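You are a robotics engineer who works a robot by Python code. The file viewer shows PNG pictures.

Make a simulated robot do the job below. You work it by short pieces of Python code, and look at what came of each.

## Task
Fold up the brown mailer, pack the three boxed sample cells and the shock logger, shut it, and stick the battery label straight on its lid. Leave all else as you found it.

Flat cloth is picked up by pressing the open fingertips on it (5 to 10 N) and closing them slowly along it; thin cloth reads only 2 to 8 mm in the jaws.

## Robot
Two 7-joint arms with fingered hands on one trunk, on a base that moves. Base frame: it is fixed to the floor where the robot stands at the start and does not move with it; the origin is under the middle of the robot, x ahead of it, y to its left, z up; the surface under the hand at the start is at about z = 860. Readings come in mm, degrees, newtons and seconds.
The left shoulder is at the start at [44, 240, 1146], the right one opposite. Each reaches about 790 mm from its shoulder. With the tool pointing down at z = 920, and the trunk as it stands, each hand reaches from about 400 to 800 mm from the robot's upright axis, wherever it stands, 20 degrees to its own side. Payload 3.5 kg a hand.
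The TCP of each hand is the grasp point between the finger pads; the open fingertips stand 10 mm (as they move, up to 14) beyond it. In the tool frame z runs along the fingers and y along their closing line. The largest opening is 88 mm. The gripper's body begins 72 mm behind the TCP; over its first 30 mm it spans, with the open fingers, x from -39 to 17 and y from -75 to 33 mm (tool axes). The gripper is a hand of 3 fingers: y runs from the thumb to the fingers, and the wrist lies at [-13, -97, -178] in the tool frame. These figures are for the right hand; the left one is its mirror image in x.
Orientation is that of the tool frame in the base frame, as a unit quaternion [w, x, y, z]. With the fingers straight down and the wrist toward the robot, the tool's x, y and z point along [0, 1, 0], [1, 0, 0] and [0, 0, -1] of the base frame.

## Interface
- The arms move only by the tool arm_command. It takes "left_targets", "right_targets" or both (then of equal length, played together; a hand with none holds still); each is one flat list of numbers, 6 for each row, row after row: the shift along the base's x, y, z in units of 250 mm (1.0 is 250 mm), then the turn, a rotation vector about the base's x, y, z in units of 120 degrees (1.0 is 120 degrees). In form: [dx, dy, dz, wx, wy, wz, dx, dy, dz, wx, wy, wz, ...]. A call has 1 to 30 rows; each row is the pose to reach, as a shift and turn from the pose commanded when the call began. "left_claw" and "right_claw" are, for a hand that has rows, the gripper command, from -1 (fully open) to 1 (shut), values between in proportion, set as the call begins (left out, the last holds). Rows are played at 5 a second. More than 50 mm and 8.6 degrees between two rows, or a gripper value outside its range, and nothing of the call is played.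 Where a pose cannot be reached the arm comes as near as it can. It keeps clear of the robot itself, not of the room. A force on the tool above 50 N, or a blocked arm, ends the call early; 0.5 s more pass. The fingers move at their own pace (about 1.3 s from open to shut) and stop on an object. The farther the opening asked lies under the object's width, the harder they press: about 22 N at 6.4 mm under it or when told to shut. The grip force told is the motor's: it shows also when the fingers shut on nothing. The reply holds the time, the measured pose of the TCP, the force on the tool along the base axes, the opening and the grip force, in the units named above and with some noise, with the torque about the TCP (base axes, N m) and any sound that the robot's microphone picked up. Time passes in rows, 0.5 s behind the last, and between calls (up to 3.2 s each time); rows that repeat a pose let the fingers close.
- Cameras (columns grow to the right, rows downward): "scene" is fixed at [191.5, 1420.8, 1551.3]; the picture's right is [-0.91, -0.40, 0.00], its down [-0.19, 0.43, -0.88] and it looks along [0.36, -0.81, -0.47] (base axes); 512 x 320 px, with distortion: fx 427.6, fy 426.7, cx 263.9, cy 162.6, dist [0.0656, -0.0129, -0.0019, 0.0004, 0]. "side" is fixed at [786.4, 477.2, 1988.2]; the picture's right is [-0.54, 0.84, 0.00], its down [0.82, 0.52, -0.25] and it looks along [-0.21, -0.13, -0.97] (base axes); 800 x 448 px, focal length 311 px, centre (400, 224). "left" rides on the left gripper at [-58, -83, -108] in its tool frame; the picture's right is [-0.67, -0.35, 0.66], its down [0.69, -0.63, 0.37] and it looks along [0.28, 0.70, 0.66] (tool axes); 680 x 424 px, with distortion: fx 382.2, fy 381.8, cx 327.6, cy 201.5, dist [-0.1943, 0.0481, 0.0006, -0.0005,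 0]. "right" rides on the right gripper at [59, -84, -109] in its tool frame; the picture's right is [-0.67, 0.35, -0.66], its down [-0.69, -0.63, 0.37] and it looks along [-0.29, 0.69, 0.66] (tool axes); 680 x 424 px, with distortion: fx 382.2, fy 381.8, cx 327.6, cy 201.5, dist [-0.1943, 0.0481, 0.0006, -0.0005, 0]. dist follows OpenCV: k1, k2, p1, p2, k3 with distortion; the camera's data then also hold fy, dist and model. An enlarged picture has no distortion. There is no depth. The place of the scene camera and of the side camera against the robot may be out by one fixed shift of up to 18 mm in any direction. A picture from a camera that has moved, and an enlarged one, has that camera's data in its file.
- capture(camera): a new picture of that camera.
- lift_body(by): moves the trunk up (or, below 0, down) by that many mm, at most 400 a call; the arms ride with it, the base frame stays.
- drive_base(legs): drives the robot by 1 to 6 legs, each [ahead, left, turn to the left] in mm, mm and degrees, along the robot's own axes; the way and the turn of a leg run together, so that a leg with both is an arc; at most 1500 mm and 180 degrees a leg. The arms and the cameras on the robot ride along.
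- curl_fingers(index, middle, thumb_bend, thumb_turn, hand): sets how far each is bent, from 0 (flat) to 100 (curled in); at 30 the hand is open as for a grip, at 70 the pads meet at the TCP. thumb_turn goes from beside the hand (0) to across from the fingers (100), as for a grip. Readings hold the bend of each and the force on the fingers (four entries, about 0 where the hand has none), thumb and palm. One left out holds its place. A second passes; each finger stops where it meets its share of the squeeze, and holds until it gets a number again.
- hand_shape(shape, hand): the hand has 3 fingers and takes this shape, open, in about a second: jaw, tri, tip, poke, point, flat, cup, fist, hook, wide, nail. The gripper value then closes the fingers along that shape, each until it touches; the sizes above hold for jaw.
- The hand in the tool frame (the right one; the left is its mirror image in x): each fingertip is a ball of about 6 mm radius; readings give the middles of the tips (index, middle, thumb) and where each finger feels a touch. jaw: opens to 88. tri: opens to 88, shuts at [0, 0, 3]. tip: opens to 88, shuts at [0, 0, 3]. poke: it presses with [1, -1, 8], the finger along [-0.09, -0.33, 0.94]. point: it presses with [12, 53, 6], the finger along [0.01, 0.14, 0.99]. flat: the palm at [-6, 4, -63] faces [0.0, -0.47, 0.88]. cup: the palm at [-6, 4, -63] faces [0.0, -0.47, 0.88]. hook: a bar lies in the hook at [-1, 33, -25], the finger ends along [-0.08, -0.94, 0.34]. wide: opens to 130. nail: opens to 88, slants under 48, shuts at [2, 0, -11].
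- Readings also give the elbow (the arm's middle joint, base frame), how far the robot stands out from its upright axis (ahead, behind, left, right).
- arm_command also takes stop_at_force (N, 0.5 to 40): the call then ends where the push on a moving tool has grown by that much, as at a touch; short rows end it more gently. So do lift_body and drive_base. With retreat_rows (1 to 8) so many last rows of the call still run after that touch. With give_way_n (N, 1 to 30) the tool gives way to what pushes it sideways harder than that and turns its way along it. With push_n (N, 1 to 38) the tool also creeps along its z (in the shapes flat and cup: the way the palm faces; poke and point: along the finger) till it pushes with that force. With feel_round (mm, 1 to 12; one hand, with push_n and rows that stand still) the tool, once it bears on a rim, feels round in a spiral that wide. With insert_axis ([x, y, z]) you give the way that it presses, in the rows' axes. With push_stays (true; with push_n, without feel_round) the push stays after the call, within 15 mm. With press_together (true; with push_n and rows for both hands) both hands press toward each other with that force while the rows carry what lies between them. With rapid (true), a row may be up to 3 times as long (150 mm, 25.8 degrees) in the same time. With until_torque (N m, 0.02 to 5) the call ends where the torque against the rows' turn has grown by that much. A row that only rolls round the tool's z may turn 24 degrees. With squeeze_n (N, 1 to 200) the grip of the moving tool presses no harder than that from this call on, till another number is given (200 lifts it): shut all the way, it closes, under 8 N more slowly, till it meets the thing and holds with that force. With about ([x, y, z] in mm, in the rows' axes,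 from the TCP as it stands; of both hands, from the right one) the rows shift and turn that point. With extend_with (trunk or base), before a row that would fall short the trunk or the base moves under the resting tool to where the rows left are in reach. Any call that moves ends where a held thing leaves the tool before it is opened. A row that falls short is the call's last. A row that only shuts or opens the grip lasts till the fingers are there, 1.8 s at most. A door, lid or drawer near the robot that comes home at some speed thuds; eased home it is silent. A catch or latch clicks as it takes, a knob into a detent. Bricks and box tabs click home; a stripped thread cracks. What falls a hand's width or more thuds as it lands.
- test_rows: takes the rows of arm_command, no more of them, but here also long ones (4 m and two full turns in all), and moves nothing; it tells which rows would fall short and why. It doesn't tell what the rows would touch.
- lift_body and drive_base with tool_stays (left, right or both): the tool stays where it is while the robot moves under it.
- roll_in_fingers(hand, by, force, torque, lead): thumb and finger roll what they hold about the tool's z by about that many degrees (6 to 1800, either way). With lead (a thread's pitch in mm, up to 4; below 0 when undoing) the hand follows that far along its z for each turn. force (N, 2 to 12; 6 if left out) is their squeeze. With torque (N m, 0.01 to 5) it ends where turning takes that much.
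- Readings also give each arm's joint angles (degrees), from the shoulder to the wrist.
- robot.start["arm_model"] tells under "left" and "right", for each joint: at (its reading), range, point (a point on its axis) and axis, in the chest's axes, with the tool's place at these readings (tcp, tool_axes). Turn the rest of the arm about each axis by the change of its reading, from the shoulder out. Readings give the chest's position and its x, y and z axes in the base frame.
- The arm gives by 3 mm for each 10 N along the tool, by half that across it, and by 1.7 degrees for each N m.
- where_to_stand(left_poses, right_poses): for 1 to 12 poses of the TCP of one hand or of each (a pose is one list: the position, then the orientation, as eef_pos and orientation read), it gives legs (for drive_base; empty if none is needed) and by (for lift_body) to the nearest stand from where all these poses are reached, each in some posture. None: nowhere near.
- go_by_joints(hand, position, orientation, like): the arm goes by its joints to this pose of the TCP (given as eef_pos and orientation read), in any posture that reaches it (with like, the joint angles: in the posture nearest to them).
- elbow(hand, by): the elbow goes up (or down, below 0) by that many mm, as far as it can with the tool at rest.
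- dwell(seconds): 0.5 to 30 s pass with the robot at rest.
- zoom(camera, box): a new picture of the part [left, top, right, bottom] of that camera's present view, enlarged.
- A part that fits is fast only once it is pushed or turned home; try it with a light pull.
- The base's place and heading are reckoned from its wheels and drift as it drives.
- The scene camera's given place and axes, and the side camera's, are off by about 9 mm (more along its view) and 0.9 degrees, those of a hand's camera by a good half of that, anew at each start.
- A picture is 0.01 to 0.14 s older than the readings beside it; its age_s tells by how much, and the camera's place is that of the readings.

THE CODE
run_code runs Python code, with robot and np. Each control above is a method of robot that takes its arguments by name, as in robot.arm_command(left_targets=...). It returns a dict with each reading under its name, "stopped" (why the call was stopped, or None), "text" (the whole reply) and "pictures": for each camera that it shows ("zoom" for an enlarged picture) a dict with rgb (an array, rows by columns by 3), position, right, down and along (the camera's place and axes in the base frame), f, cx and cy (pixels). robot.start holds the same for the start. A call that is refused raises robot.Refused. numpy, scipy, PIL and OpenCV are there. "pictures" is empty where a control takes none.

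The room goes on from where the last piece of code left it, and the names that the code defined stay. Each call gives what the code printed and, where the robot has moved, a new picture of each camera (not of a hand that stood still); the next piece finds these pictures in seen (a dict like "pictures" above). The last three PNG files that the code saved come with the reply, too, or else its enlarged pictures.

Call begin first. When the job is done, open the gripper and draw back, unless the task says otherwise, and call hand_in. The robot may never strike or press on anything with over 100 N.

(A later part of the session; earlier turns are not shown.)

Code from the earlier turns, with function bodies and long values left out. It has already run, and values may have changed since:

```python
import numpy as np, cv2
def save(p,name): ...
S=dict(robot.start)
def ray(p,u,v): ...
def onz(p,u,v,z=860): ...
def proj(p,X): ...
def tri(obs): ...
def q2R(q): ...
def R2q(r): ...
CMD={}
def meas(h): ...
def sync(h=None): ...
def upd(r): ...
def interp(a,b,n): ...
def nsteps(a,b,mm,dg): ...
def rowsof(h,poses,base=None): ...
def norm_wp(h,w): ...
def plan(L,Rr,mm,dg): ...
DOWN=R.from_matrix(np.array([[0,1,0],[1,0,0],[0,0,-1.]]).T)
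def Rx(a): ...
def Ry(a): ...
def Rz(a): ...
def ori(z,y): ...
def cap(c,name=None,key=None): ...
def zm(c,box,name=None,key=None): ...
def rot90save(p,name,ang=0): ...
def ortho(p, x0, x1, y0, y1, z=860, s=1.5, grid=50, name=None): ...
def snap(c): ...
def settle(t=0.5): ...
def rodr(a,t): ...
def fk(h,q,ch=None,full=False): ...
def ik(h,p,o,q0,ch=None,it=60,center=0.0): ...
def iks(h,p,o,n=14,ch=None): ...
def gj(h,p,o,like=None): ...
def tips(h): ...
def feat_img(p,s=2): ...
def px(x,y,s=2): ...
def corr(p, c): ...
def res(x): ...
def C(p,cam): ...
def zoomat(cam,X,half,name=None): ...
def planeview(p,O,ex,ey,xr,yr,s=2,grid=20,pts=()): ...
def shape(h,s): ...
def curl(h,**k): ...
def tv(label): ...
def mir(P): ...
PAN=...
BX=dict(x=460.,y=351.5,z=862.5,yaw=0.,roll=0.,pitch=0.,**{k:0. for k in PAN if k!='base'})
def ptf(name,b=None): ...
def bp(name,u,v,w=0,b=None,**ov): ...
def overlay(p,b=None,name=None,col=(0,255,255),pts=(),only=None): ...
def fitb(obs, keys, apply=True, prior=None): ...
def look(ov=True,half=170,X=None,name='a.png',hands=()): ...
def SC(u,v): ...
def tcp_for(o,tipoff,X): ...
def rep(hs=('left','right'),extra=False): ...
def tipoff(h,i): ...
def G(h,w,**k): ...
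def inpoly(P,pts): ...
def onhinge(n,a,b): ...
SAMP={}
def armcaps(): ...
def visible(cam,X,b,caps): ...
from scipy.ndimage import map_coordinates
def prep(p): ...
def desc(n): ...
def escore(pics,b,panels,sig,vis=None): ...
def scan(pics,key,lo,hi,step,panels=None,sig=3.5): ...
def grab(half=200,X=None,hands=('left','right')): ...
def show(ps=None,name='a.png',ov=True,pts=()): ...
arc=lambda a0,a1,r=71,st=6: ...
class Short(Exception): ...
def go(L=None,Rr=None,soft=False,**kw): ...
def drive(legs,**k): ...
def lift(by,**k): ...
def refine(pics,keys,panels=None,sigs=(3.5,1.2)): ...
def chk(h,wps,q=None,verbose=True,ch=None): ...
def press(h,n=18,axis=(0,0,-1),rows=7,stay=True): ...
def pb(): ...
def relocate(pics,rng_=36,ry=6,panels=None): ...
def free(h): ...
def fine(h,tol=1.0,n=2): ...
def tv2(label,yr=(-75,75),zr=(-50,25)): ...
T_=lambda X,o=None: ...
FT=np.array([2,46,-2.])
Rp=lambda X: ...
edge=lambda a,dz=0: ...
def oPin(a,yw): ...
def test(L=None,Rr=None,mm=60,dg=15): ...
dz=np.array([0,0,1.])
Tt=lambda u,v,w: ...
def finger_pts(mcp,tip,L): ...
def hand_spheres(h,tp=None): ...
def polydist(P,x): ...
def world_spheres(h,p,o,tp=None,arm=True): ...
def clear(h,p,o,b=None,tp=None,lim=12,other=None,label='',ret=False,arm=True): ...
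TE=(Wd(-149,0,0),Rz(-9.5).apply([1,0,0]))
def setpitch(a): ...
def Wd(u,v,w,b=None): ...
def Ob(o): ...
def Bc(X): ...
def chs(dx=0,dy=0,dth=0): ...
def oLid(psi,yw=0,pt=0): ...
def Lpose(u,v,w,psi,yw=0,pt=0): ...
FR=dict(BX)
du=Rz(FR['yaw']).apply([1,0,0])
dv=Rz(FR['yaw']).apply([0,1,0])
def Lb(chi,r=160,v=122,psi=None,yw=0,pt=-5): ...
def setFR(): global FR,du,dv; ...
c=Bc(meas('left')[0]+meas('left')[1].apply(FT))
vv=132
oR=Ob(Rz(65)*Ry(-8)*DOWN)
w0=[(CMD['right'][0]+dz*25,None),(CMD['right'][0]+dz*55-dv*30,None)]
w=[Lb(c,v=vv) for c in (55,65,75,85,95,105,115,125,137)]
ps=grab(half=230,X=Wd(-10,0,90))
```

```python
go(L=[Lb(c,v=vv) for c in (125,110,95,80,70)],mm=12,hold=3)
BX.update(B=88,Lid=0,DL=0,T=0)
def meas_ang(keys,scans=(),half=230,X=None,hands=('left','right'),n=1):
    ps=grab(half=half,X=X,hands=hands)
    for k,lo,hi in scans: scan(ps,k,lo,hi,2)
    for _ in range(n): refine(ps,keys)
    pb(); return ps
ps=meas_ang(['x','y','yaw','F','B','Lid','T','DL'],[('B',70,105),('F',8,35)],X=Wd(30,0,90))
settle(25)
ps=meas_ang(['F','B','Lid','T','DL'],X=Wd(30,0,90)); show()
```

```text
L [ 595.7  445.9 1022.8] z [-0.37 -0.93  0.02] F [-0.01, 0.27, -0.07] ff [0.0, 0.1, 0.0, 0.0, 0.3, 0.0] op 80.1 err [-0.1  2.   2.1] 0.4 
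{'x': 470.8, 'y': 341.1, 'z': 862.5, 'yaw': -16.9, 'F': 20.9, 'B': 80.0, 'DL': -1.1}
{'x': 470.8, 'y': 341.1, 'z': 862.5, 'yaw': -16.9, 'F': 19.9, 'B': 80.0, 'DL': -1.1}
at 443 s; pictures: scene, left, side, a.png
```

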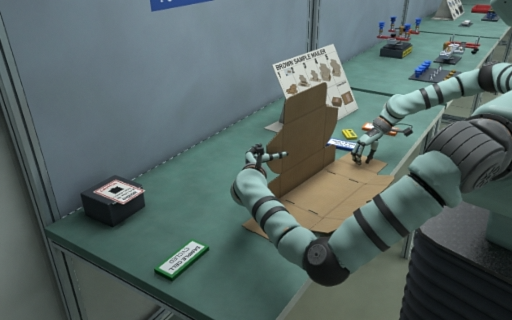

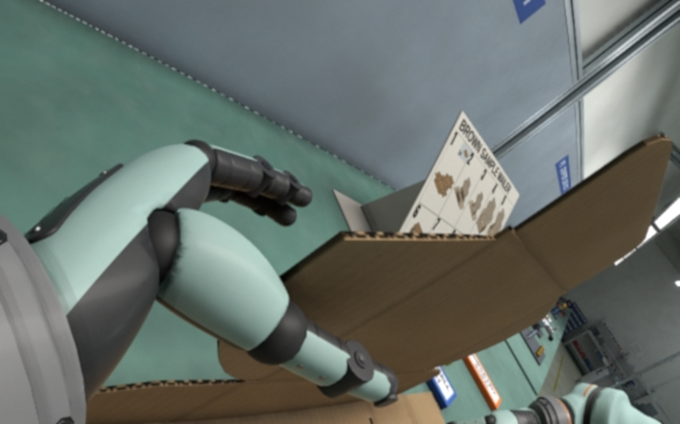

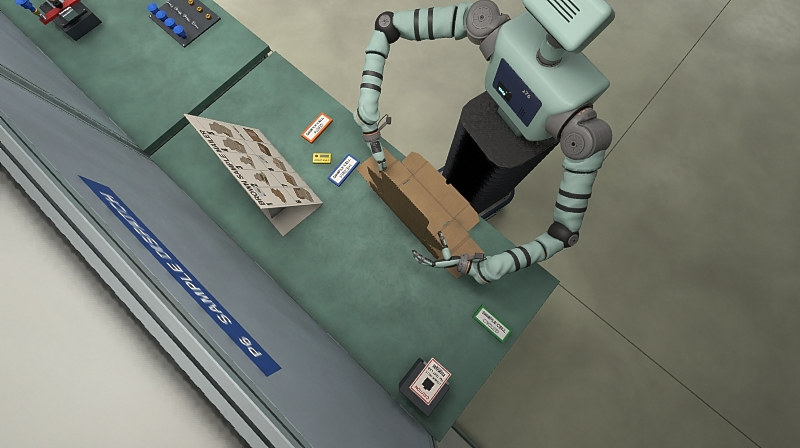

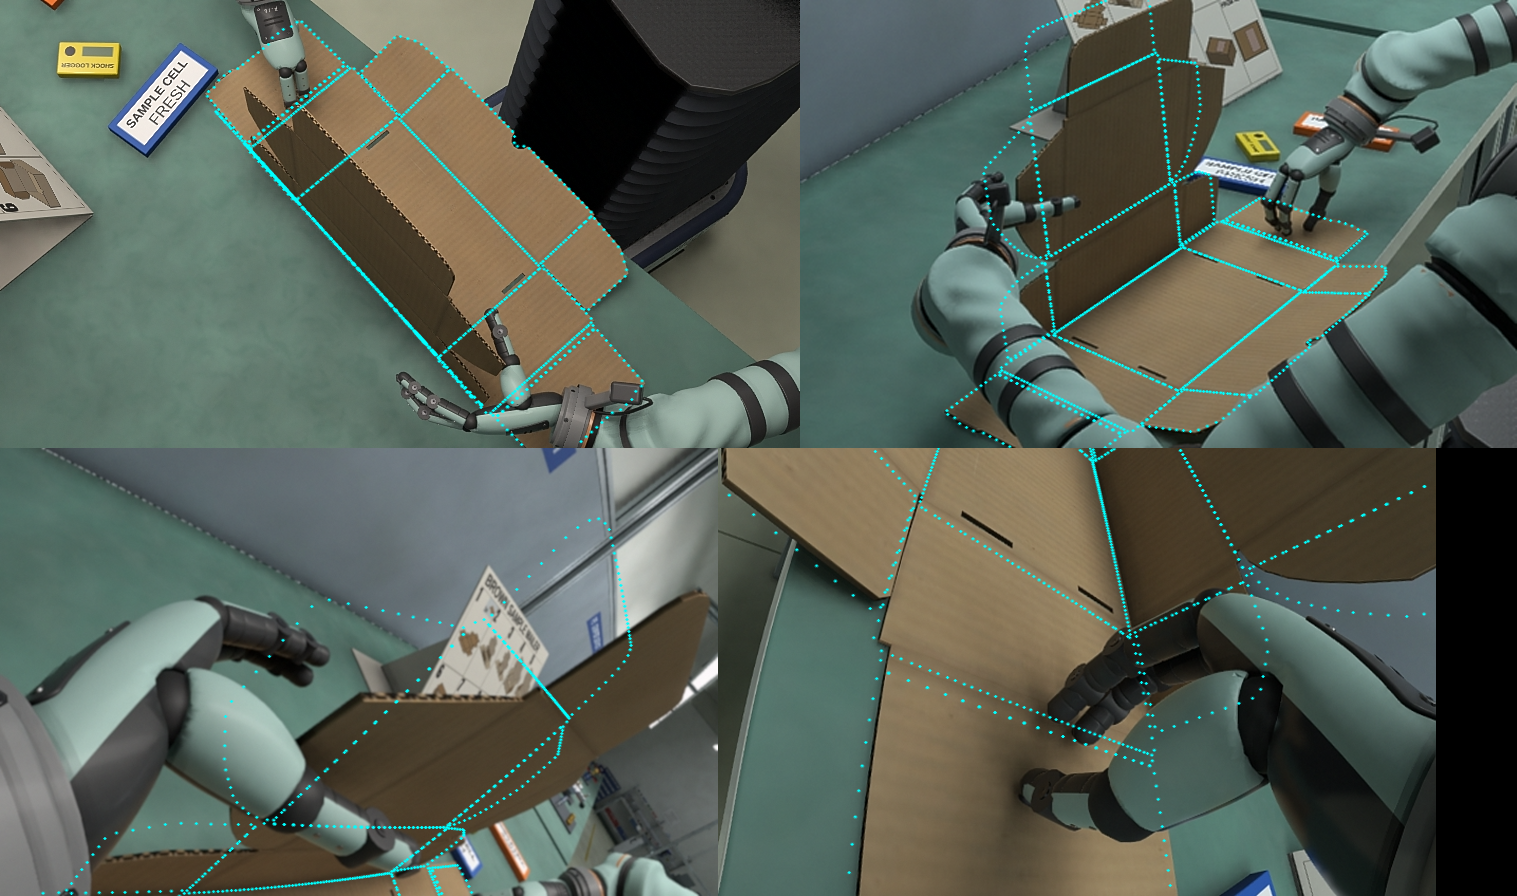

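```python
def escore(pics,b,panels,sig,vis=None):
    Xs=[];Ts=[];Ws=[]
    for n in panels:
        if n not in SAMP: continue
        Rm,t=ptf(n,b); a,tg,w=SAMP[n]; Xs.append(a@Rm.T+t);Ts.append(tg@Rm.T);Ws.append(w)
    X=np.vstack(Xs);Tg=np.vstack(Ts);Wt=np.concatenate(Ws); tot=0; vo=[]
    for k,p in enumerate(pics):
        if vis is not None: v,wv=vis[k]
        else:
            v=visible(p['position'],X,b,p['caps'])&((X-p['position'])@p['along']>0.6*np.linalg.norm(X-p['position'],axis=1)); wv=None
            if v.any():
                uv=proj(p,X[v]); sp=7*p['f']/np.linalg.norm(X[v]-p['position'],axis=1)
                D=np.linalg.norm(uv[:,None]-uv[None],axis=2); wv=1/np.exp(-(D/(0.6*sp[:,None]))**2).sum(1)
        vo.append((v,wv))
        if not v.any(): continue
        uv=proj(p,X[v]); t=proj(p,X[v]+Tg[v])-uv; t/=np.linalg.norm(t,axis=1)[:,None]+1e-9; nx,ny=-t[:,1],t[:,0]
        E=[map_coordinates(J,[uv[:,1],uv[:,0]],order=1,cval=0) for J in p['_E'][sig]]
        e=E[0]*nx*nx+2*E[1]*nx*ny+E[2]*ny*ny; tt=E[0]+E[2]
        tot+=(wv*Wt[v]*np.maximum(2*e-tt,0)).sum()
    return tot,vo
go(L=[Lb(80,v=vv+10),Lb(80,v=225)],mm=15)
BX.update(B=92,DL=0)
ps=meas_ang(['F','B','Lid','T','DL'],[('B',70,105)],X=Wd(30,0,110),n=2); show()
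```

```text
L [ 597.8  540.5 1021.7] z [-0.37 -0.93  0.01] F [-0.5, -0.5, 0.6] ff [0.1, 0.0, 0.0, 0.0, 0.0, 0.1] op 80.1 err [ 1.5 -0.4  0.8] 0.5 
{'x': 470.8, 'y': 341.1, 'z': 862.5, 'yaw': -16.9, 'F': 19.0, 'B': 90.0, 'T': 3.3, 'DL': 2.1}
at 448 s; pictures: scene, left, side, a.png
```

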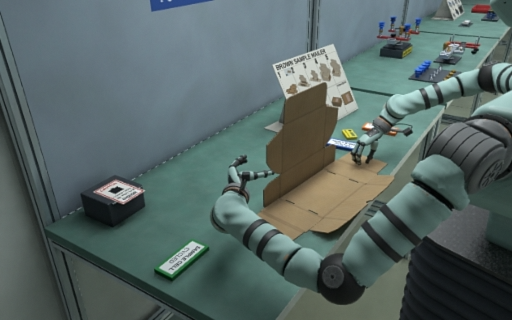

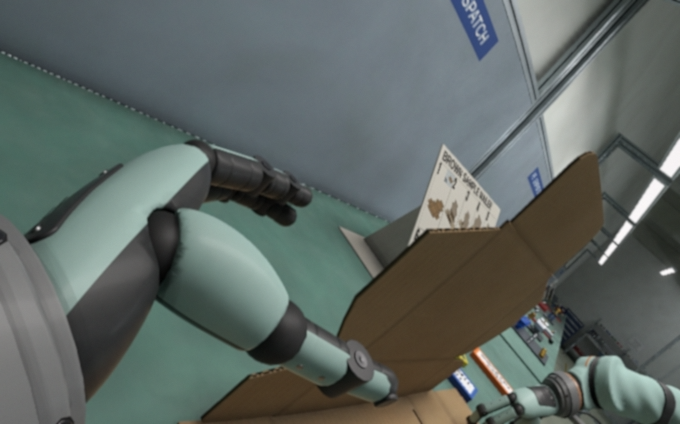

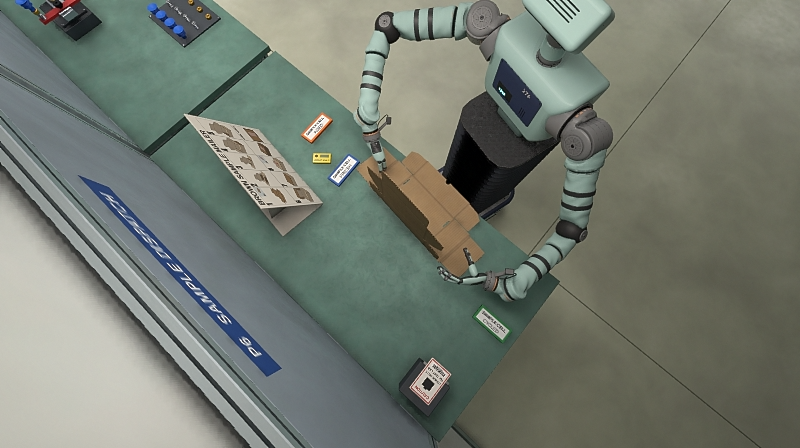

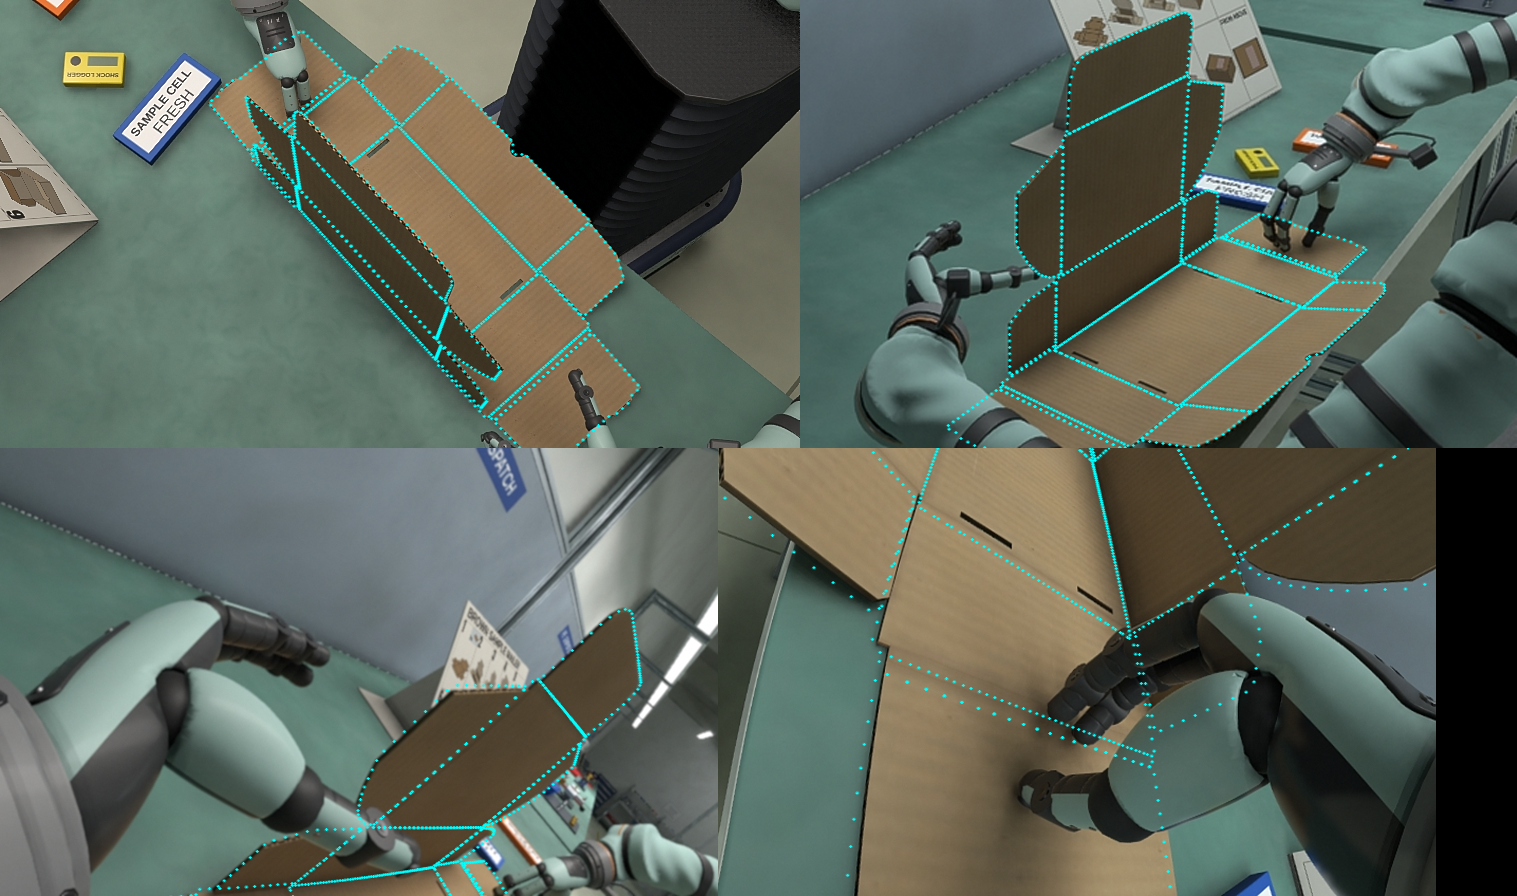

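```python
setFR(); sync()
wl=[(CMD['left'][0]-du*60+dv*30+dz*30,None),(Wd(-40,270,190),Ob(Rz(-50)*Ry(-30)*DOWN)),(Wd(-50,230,170),Ob(Rz(-35)*Ry(-12)*DOWN))]
wr=[(CMD['right'][0]+dz*40,None),(Wd(-30,-230,130),None),(Wd(-50,-230,170),Ob(Rz(50)*Ry(-8)*DOWN))]
assert chk('left',wl) and chk('right',wr)
go(L=wl,Rr=wr)
def drive_to(x,y,hd,**k):
    bx,by,bh=S['robot x, y, heading']; d=Rz(-bh).apply([x-bx,y-by,0]); legs=[]
    if np.hypot(d[0],d[1])>3: legs.append([float(d[0]),float(d[1]),0.])
    if abs(hd-bh)>0.5: legs.append([0.,0.,float(hd-bh)])
    return drive(legs,**k)
c=Wd(-535,0,0); drive_to(c[0],c[1],FR['yaw']); settle(1)
shape('left','nail'); go(L=(None,None),lc=0.0,hold=5,quiet=True); sync()
ps=grab(); b0=dict(BX); refine(ps[2:],['x','y','yaw']); pb(); BX.update(b0); refine(ps[:2],['x','y','yaw','F','B']); pb(); show()
print([round(float((bp('base',u,v)-TE[0])@TE[1])) for u,v in((-76,-118),(-76,118),(-71,-284),(-71,284))])
```

```text
chk left ok (10, 2, [6.0, 59.0, 13.0, 134.0, 91.0, -86.0, 34.0]) end [  6.  59.  13. 134.  91. -86.  34.] elbow [ 278.  897. 1050.]
chk right ok (27, 2, [74.0, 77.0, -70.0, 117.0, 106.0, -43.0, 7.0]) end [ 74.  77. -70. 117. 106. -43.   7.] elbow [   4.  -61. 1236.]
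L [ 488.1  574.8 1034.2] z [ 0.13 -0.16 -0.98] F [-0.5, -0.5, -0.5] ff [0.0, 0.1, 0.0, 0.1, 0.0, 0.0] op 80.1 err [-1.6 -0.9  0.2] 0.3 
R [ 355.3  133.6 1024.9] z [ 0.12  0.08 -0.99] F [-0.7, -0.1, -0.1] ff [0.0, 0.0, 0.0, 0.1, 0.0, 0.0] op 22.2 err [-0.8 -1.9 -9.1] 0.4 
base [-42.1, 492.6, -16.3] None
{'x': 470.8, 'y': 341.1, 'z': 862.5, 'yaw': -16.9, 'F': 19.0, 'B': 90.0, 'T': 3.3, 'DL': 2.1}
{'x': 469.9, 'y': 341.1, 'z': 862.5, 'yaw': -16.7, 'F': 19.0, 'B': 90.0, 'T': 3.3, 'DL': 2.1}
[37, 67, 22, 93]
at 461 s; pictures: scene, right, left, side, a.png
```

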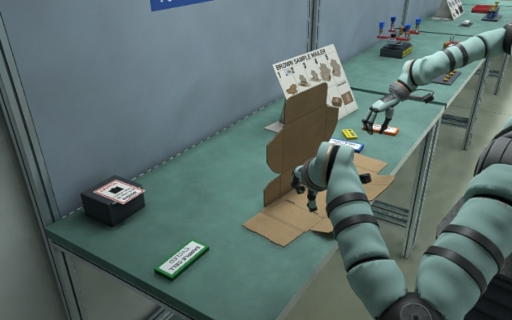

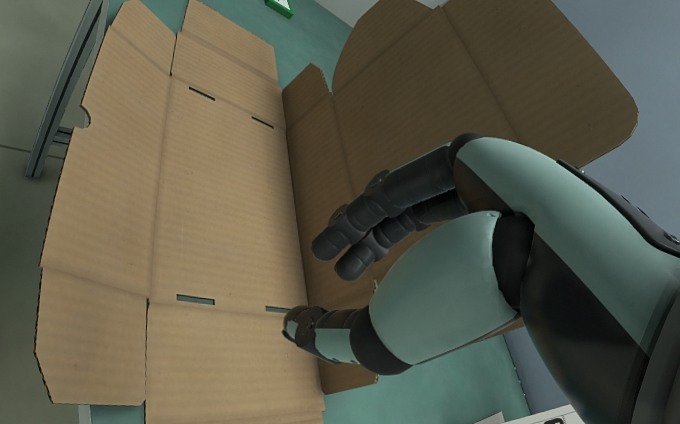

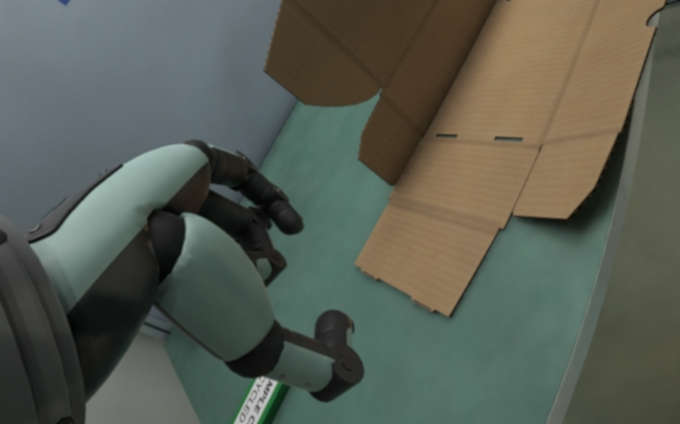

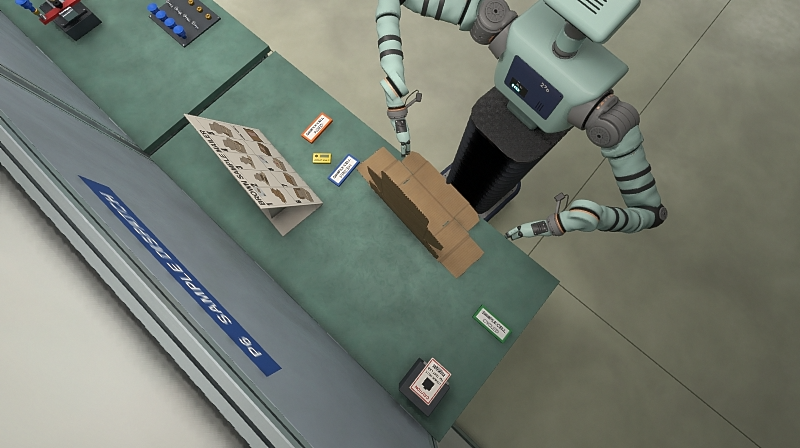

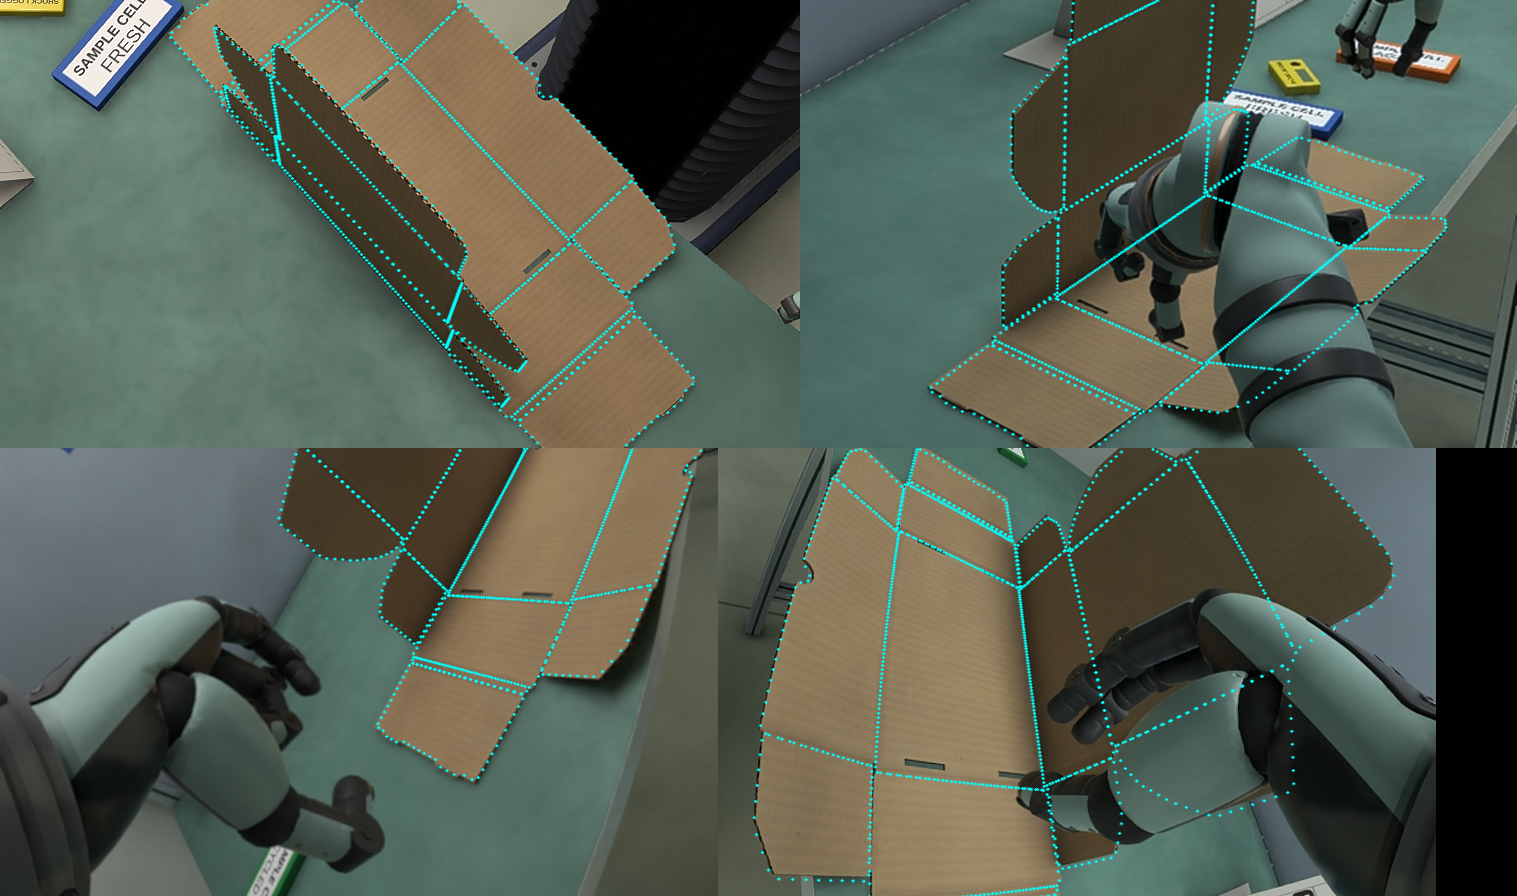

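```python
setFR(); th=tipoff('left',2); print(th)
oR=Ob(Rz(72)*DOWN); oL=Ob(Rz(-10)*Ry(-15)*DOWN); vL=68
T_=lambda X,o=None:(tcp_for(o or oL,th,X),o or oL)
arc=lambda a0,a1,r=73,st=6:[T_(bp('F',-76-r,vL,-8,F=a)) for a in np.linspace(a0,a1,int(abs(a1-a0)/st)+2)]
wr=[(Wd(-30,-150,130),oR),(Wd(8,-35,100),oR),(Wd(8,-35,11),oR)]
for a in (90,110,130):
    clear('right',*wr[-1],b=dict(F=a),lim=14,label=str(a)); clear('left',*arc(a,a)[0],b=dict(F=a),lim=14,other=wr[-1],label=str(a))
wl=[T_(bp('F',-185,vL,70)),T_(bp('F',-185,vL,-10)),T_(bp('F',-149,vL,-9))]
assert chk('right',wr) and chk('left',wl+arc(20,130,st=25))
go(Rr=wr[:2],L=wl[:1]); sync(); go(Rr=wr[2:],mm=12,hold=2); press('right',20,rows=10)
go(L=wl[1:2],mm=15); fine('left'); go(L=wl[2:],mm=8)
go(L=arc(19,70),hold=2); go(L=arc(70,110),hold=2); go(L=arc(110,128,r=71),hold=5); rep(['right'])
BX['F']=128; ps=meas_ang(['x','y','yaw','F'],[('F',115,140)]); show()
```

```text
[  0.4 -29.5 -11.1]
90 right index2/base:1 middle2/base:2 thumb2/base:2 index2/table:4 thumb2/table:5 middle2/table:5 middle1/base:11 index1/base:12
90 left thumb2/F:0
110 right index2/base:1 middle2/base:2 thumb2/base:2 index2/table:4 thumb2/table:5 middle2/table:5 middle1/base:11 index1/base:12
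110 left thumb2/F:0
130 right index2/base:1 middle2/base:2 thumb2/base:2 index2/table:4 thumb2/table:5 middle2/table:5 middle1/base:11 thumb0/F:11 index1/base:12
130 left thumb2/F:0
chk right ok (37, 0, [82.0, 72.0, -84.0, 107.0, 118.0, -41.0, -11.0]) end [ 68.  35. -71.  72. 106. -52. -17.] elbow [ 176.   87. 1119.]
chk left ok (2, 0, [16.0, 41.0, -10.0, 142.0, 65.0, -102.0, 58.0]) end [ 36.  22. -38. 105.  30. -88.  69.] elbow [265. 731. 979.]
L [365.  438.3 960. ] z [ 0.23 -0.12 -0.97] F [0.0, 0.1, 0.3] ff [0.1, 0.0, 0.1, 0.0, 0.0, 0.0] op 43.8 err [-2.6  1.6 -1.1] 0.3 
R [466.3 307.9 962.8] z [-0. -0. -1.] F [0.5, -1.1, -0.1] ff [0.0, 0.0, 0.0, 0.0, 0.1, 0.0] op 22.2 err [-1.2  2.6 -1.2] 0.4 
R [467.9 303.6 876.4] z [-0.  0. -1.] F [-0.01, -0.02, -0.11] ff [0.0, 0.1, 0.0, 0.1, 0.1, 0.0] op 22.2 err [ 0.4 -1.7  1.4] 0.2 
R [467.5 303.  872.3] z [ 0.  0. -1.] F [-1.78, -1.93, 17.85] ff [2.3, 1.0, 0.0, 0.0, 17.6, 0.0] op 21.3 err [0. 0. 0.] 0.0 
L [341.3 441.1 887.4] z [ 0.24 -0.12 -0.96] F [0.9, 0.2, 0.3] ff [0.1, 0.0, 0.1, 0.0, 0.1, 0.0] op 43.8 err [-1.4 -3.1  2. ] 0.4 
L [343.9 442.1 886.4] z [ 0.23 -0.12 -0.97] F [0.14, 0.34, 0.13] ff [0.1, 0.1, 0.0, 0.0, 0.0, 0.0] op 43.8 err [ 1.2 -2.1  1. ] 0.5 
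L [375.6 432.5 875.1] z [ 0.23 -0.12 -0.97] F [0.0, -0.2, 0.8] ff [0.1, 0.0, 0.0, 0.1, 0.0, 0.0] op 43.8 err [ 0.  -1.8  0.4] 0.5 
L [414.1 423.  928. ] z [ 0.23 -0.12 -0.97] F [-1.72, 0.76, -2.76] ff [0.0, 0.0, 0.0, 0.0, 2.3, 0.1] op 43.8 err [0.7 0.  2.7] 0.5 
L [463.7 407.5 932.2] z [ 0.23 -0.12 -0.97] F [-3.01, 1.16, -0.48] ff [0.0, 0.0, 0.0, 0.0, 2.5, 0.0] op 43.8 err [ 2.5 -1.1  1.5] 0.5 
L [483.3 402.8 921.9] z [ 0.22 -0.12 -0.97] F [-3.82, 1.08, 0.6] ff [0.1, 0.0, 0.1, 0.0, 3.3, 0.1] op 43.8 err [ 3.  -0.1  1.6] 0.5 
R [469.5 303.8 872.5] z [ 0.01  0.   -1.  ] F [2.04, -0.53, 19.48] ff [4.4, 0.3, 0.0, 0.0, 14.3, 0.1] op 23.3 err [2.  0.8 0.2] 0.4 
{'x': 472.3, 'y': 341.1, 'z': 862.5, 'yaw': -17.8, 'F': 133.9, 'B': 90.0, 'T': 3.3, 'DL': 2.1}
at 484 s; pictures: scene, right, left, side, a.png
```

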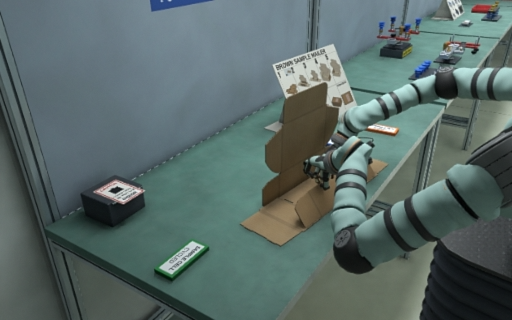

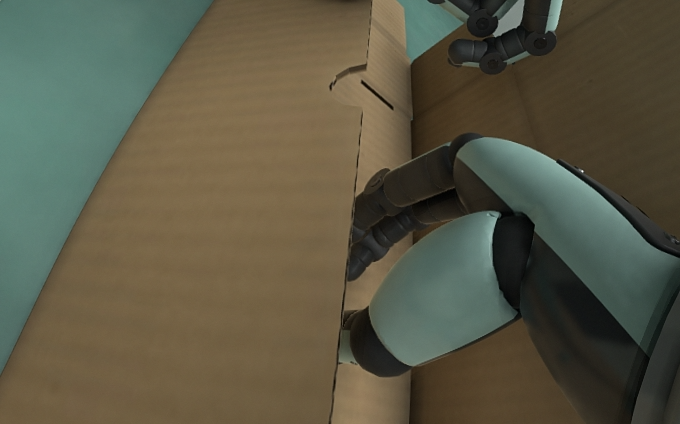

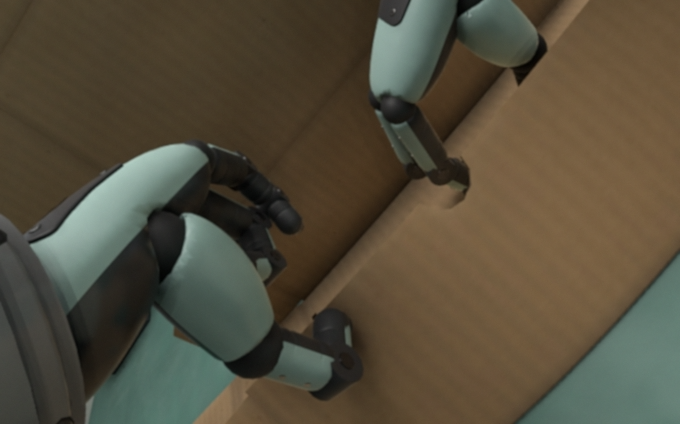

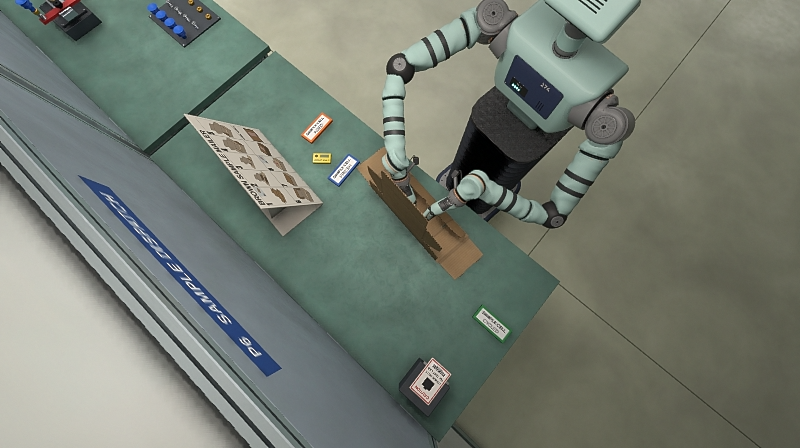

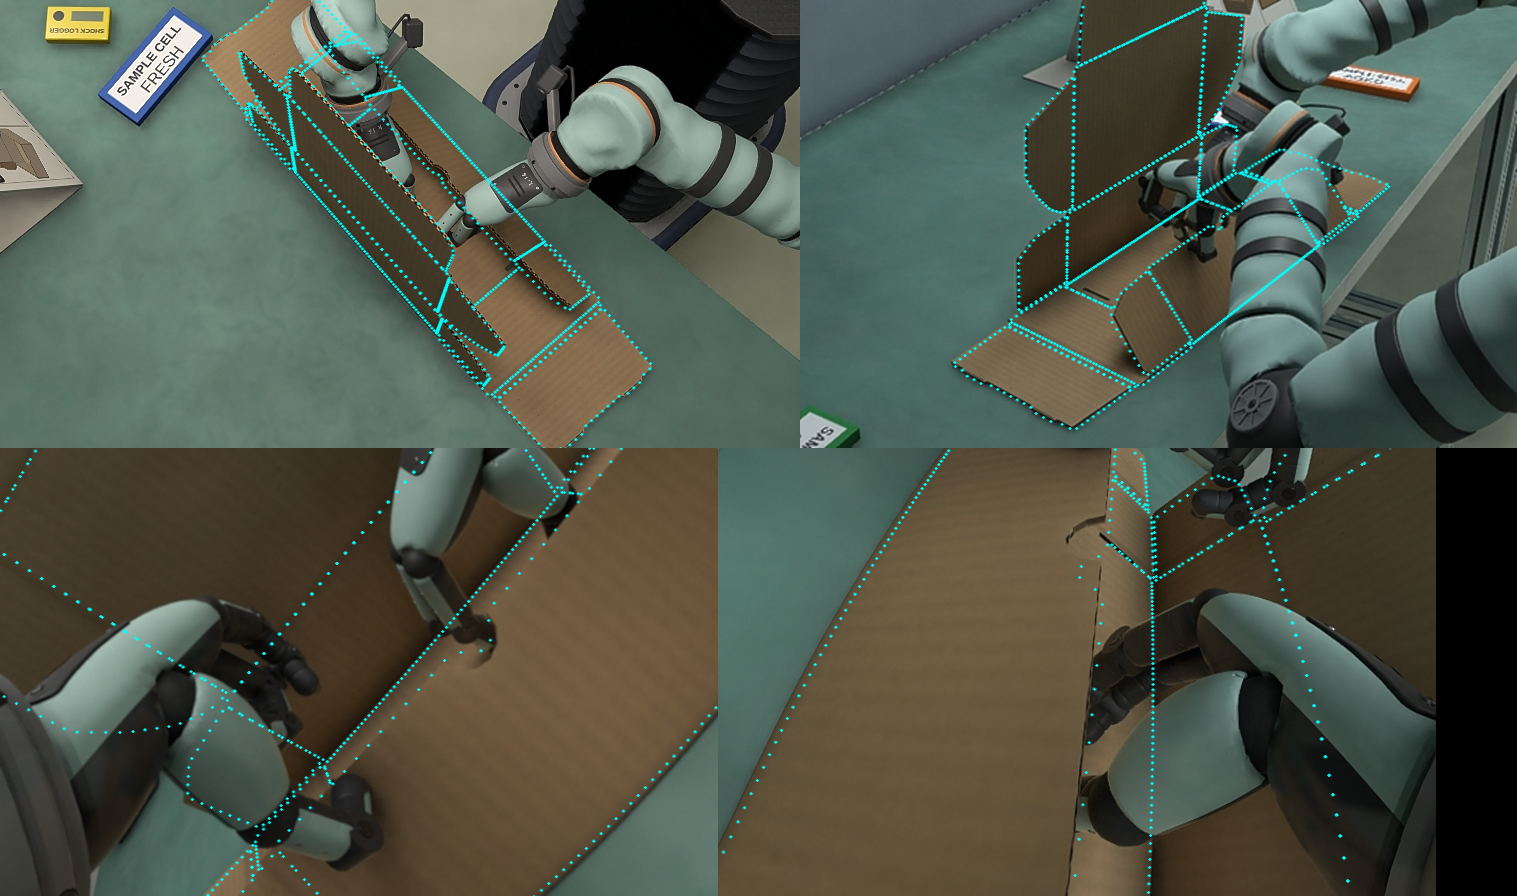

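```python
go(L=arc(128,72),hold=1)
go(L=[(CMD['left'][0]+dz*40-du*5,None),(Wd(-90,190,150),Ob(Rz(-35)*Ry(-10)*DOWN))])
BX['F']=90; ps=meas_ang(['x','y','yaw','F','B'],[('F',70,105)]); show()
```

```text
L [421.3 422.7 926.3] z [ 0.22 -0.12 -0.97] F [-0.5, -0.4, 0.2] ff [0.0, 0.0, 0.0, 0.1, 0.0, 0.0] op 43.9 err [ 1.5 -1.1 -0.1] 0.5 
L [ 440.9  549.7 1015.3] z [ 0.1  -0.14 -0.99] F [0.4, 0.0, -0.3] ff [0.0, 0.0, 0.1, 0.1, 0.0, 0.0] op 43.9 err [2.6 0.8 1.3] 0.2 
{'x': 473.1, 'y': 340.7, 'z': 862.5, 'yaw': -17.8, 'F': 90.2, 'B': 90.4, 'T': 3.3, 'DL': 2.1}
at 489 s; pictures: scene, left, side, a.png
```

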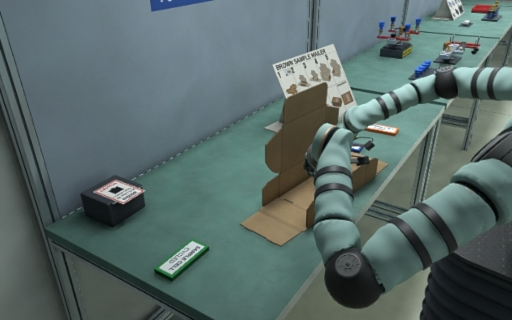

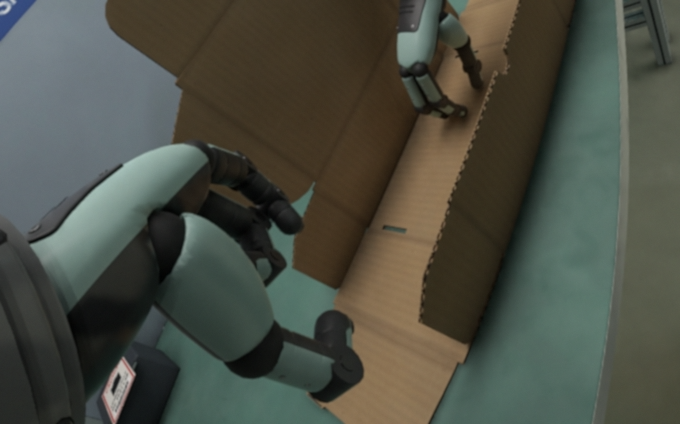

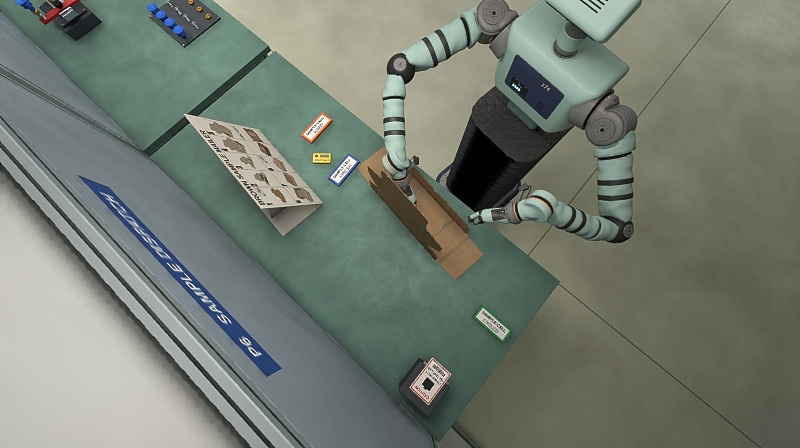

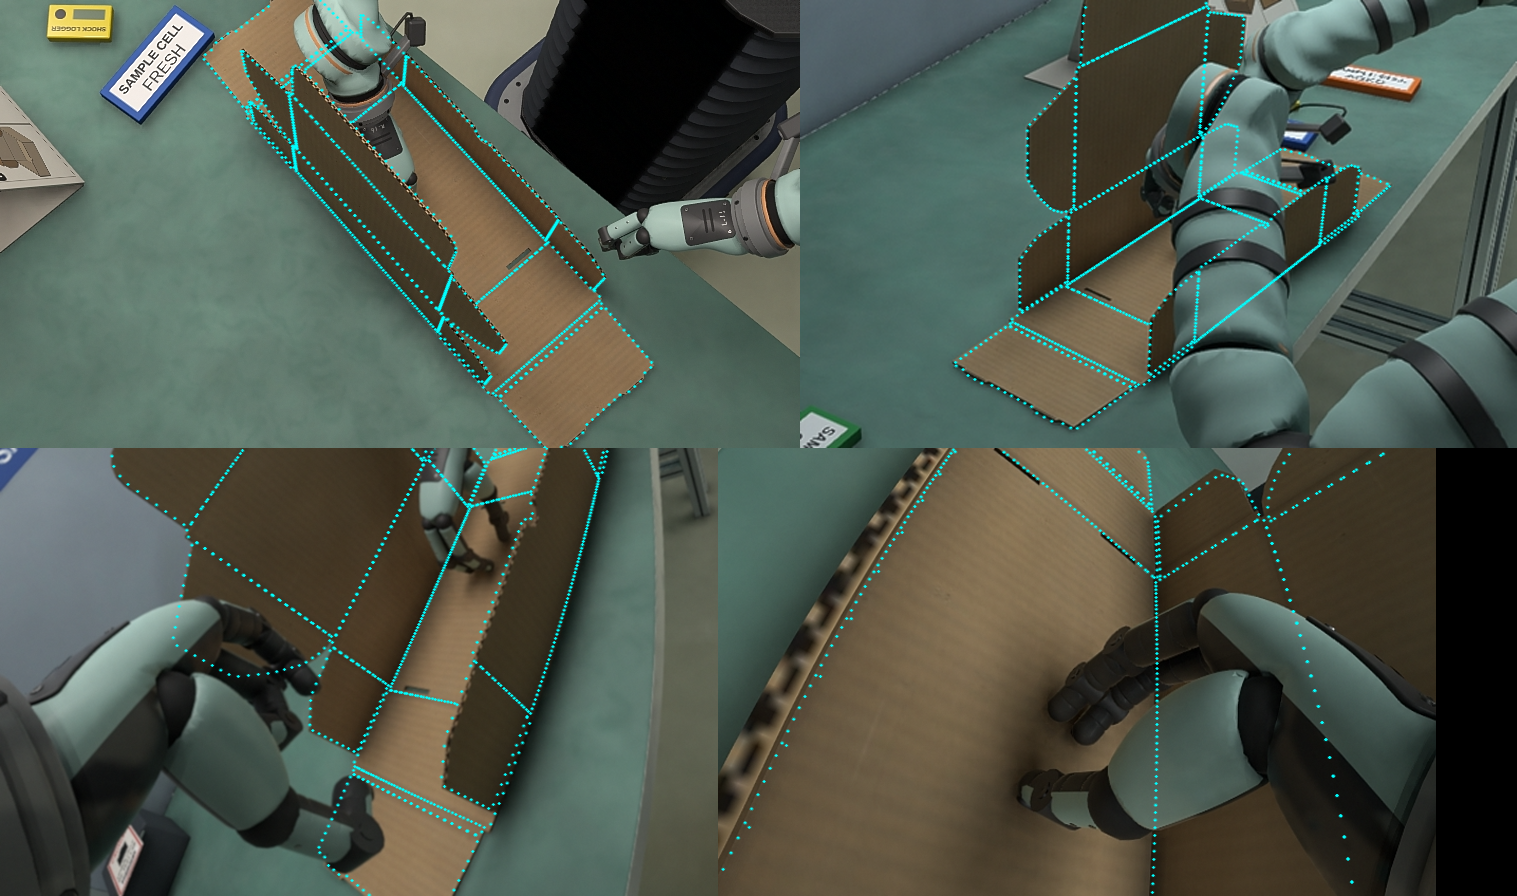

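```python
setFR(); shape('left','jaw'); go(L=(None,None),lc=-1,hold=4,quiet=True); sync('left')
def oH(h,yaw,pitch=0,roll=0):
    s=1 if h=='left' else -1
    return Ob(Rz(-s*yaw)*Ry(-pitch)*Rx(s*roll)*DOWN)
def ear_pose(h,wall,a,yaw,r=56,w=28,extra=0,pitch=6):
    s=1 if h=='left' else -1; f=1 if wall=='F' else -1; c,sn=np.cos(np.radians(a)),np.sin(np.radians(a))
    e=np.array([f*sn,s*c]); n=np.array([-f*c,s*sn]); o=oH(h,yaw,pitch)
    nx=abs(Rz(FR['yaw']).apply([n[0],n[1],0])@o.as_matrix()[:,0])
    q=np.array([-f*76,s*115])+r*e+(8.5+7*nx+extra)*n
    return (tcp_for(o,[s*2,49,2],Wd(q[0],q[1],w)),o)
yawB=lambda a:55
yawF=lambda a:np.interp(a,[0,90,130],[55,70,85])
for a in (0,30,60,90,110,128):
    clear('left',*ear_pose('left','B',a,yawB(a)),b=dict(BL=a),lim=9,other=meas('right'),label='B%d'%a)
for a in (0,30,60,90,110,128):
    clear('left',*ear_pose('left','F',a,yawF(a)),b=dict(BL=90,FL=a),lim=9,other=meas('right'),label='F%d'%a)
p,o=ear_pose('left','B',0,55,extra=6)
pre=[(p+dv*70+dz*110,o),(p+dv*45,o),(p,o)]
chk('left',pre+[ear_pose('left','B',a,55) for a in range(0,130,20)])
```

```text
B0 left index0/BL:-7 index1/BL:-5 index2/BL:0
B30 left index1/BL:-1 index0/BL:-1 index2/BL:1
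B60 left index1/BL:2 index2/BL:2 index0/BL:4
B90 left index1/BL:2 index2/BL:3 middle1/BL:4 middle2/BL:4 index0/BL:7 middle0/BL:7
B110 left middle1/BL:-2 middle2/BL:-1 middle0/BL:2 index1/BL:3 index2/BL:3 index0/BL:8
B128 left middle1/BL:-6 middle2/BL:-5 middle0/BL:-1 index1/BL:3 index2/BL:4
F0 left middle1/FL:-3 middle2/FL:-2 middle0/FL:-1
F30 left middle1/FL:-5 middle2/FL:-4 middle0/FL:-1
F60 left middle1/FL:-5 middle2/FL:-5 middle0/FL:-1 index1/FL:4 index2/FL:4
F90 left middle1/FL:0 middle2/FL:0 index1/FL:3 index2/FL:3 middle0/FL:4 index0/FL:8 middle1/BL:9
F110 left index1/FL:2 middle1/FL:3 index2/FL:3 middle2/FL:4 index0/FL:7 middle0/FL:7 middle1/BL:9
F128 left index1/FL:2 index2/FL:3 index0/FL:6 middle1/FL:6 middle2/FL:7 middle0/FL:9
chk left ok (27, 0, [34.0, 58.0, -21.0, 117.0, 86.0, -76.0, 29.0]) end [ 41.  38. -34.  88.  86. -68.  -4.] elbow [ 298.  800. 1032.]
at 492 s; pictures: scene, left, side
```

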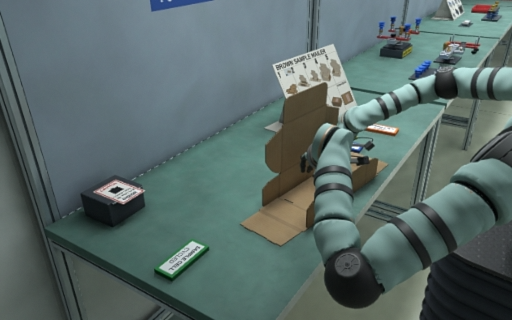

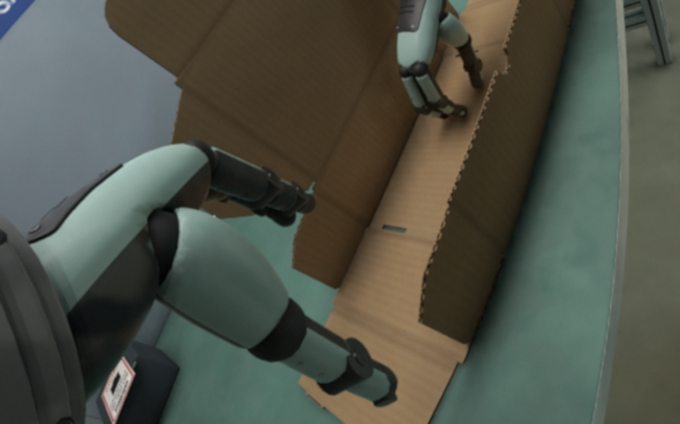

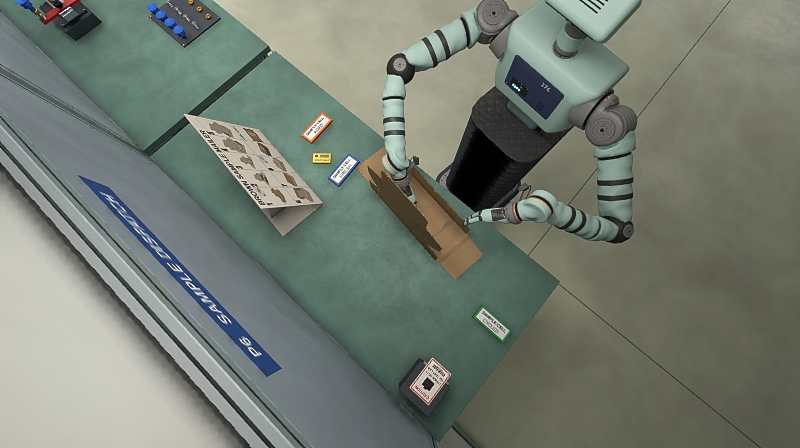

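```python
def touch(h,pose,panel,b,side=-1,gap=0,parts=('index','middle','thumb')):
    p,o=pose; N,X,Rd=world_spheres(h,p,o,arm=False); Rm,t=ptf(panel,dict(BX,**b)); x=(X-t)@Rm
    pd=polydist(PAN[panel][3],x[:,:2]); sel=(pd<Rd)&np.array([n.startswith(parts) for n in N])&(side*x[:,2]>-22)
    if not sel.any(): return pose
    d=(side*x[sel,2]-np.sqrt(Rd[sel]**2-pd[sel]**2)-1.5).min()
    return (p-(d-gap)*side*Rm[:,2],o)
def earp(h,wall,a,gap=0,r=56):
    n=wall+h[0].upper(); return touch(h,ear_pose(h,wall,a,(yawB if wall=='B' else yawF)(a),r=r),n,{n:a},gap=gap,parts=('index','middle'))
def fold_ear(h,wall,amax=128,a0=0,approach=True):
    s=1 if h=='left' else -1
    if approach:
        p,o=earp(h,wall,a0,gap=7)
        pre=[(p+s*dv*70+dz*110,o),(p+s*dv*45,o),(p,o)] if wall=='B' else [(p+s*dv*25+dz*90-du*10,o),(p+s*dv*10-du*5,o),(p,o)]
        assert chk(h,pre+[earp(h,wall,a) for a in range(int(a0),130,20)])
        sync(h); G(h,pre[:1]); sync(h); G(h,pre[1:],mm=20,quiet=True); fine(h,tol=1.5,n=1)
    G(h,[earp(h,wall,a) for a in np.linspace(a0,90,14)],mm=10,hold=2)
    G(h,[earp(h,wall,a) for a in np.linspace(95,amax,6)],mm=10,hold=6)
def leave_ear(h,wall,amax=128):
    s=1 if h=='left' else -1
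    G(h,[earp(h,wall,a) for a in np.linspace(amax,72,7)],mm=12,quiet=True)
    G(h,(CMD[h][0]+s*dv*45+(-du*25 if wall=='B' else 0)+dz*95,None),mm=25)
fold_ear('left','B'); rep(['right'])
BX['BL']=128; ps=grab(half=170,X=Wd(0,80,60)); show(name='a.png')
leave_ear('left','B')
BX['BL']=90; ps=meas_ang(['x','y','yaw','F','B','BL'],[('BL',60,120)],half=170,X=Wd(0,80,60)); show(name='b.png')
```

```text
chk left ok (27, 0, [34.0, 58.0, -21.0, 117.0, 86.0, -76.0, 29.0]) end [ 41.  39. -34.  89.  86. -68.  -4.] elbow [ 296.  804. 1032.]
L [627.7 584.4 999.8] z [ 0.03 -0.1  -0.99] F [0.1, -0.4, 0.6] ff [0.0, 0.0, 0.0, 0.1, 0.0, 0.0] op 82.4 err [-1.6 -0.2  0.8] 0.2 
L [607.8 518.5 889.2] z [ 0.03 -0.1  -0.99] F [0.2, -0.8, 0.5] ff [0.1, 0.1, 0.1, 0.1, 0.1, 0.0] op 82.4 err [-0.2  0.6  0.2] 0.4 
L [516.1 501.2 890.1] z [ 0.04 -0.1  -0.99] F [6.5, 5.72, 1.68] ff [6.8, 0.0, 0.0, 0.0, 0.0, 0.1] op 83.2 err [2.2 1.3 1.2] 0.9 
L [508.7 466.9 889.8] z [ 0.03 -0.1  -0.99] F [4.55, 6.34, 2.3] ff [5.0, 0.0, 0.0, 0.1, 0.2, 1.1] op 83.1 err [ 2.1 -0.5  1. ] 0.7 
R [469.4 307.5 873.2] z [ 0.01  0.02 -1.  ] F [-2.26, -1.54, 18.26] ff [13.2, 2.1, 0.0, 0.0, 7.3, 3.1] op 21.3 err [1.9 4.5 0.9] 1.5 
L [517.6 565.1 983.3] z [ 0.04 -0.1  -0.99] F [0.2, -0.5, 0.0] ff [0.1, 0.1, 0.0, 0.1, 0.0, 0.0] op 80.3 err [ 1.9 -1.1 -0.6] 0.3 
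{'x': 475.1, 'y': 334.7, 'z': 862.5, 'yaw': -14.2, 'F': 83.6, 'B': 96.4, 'T': 3.3, 'BL': 49.0, 'DL': 2.1}
at 507 s; pictures: scene, left, side, a.png, b.png
```

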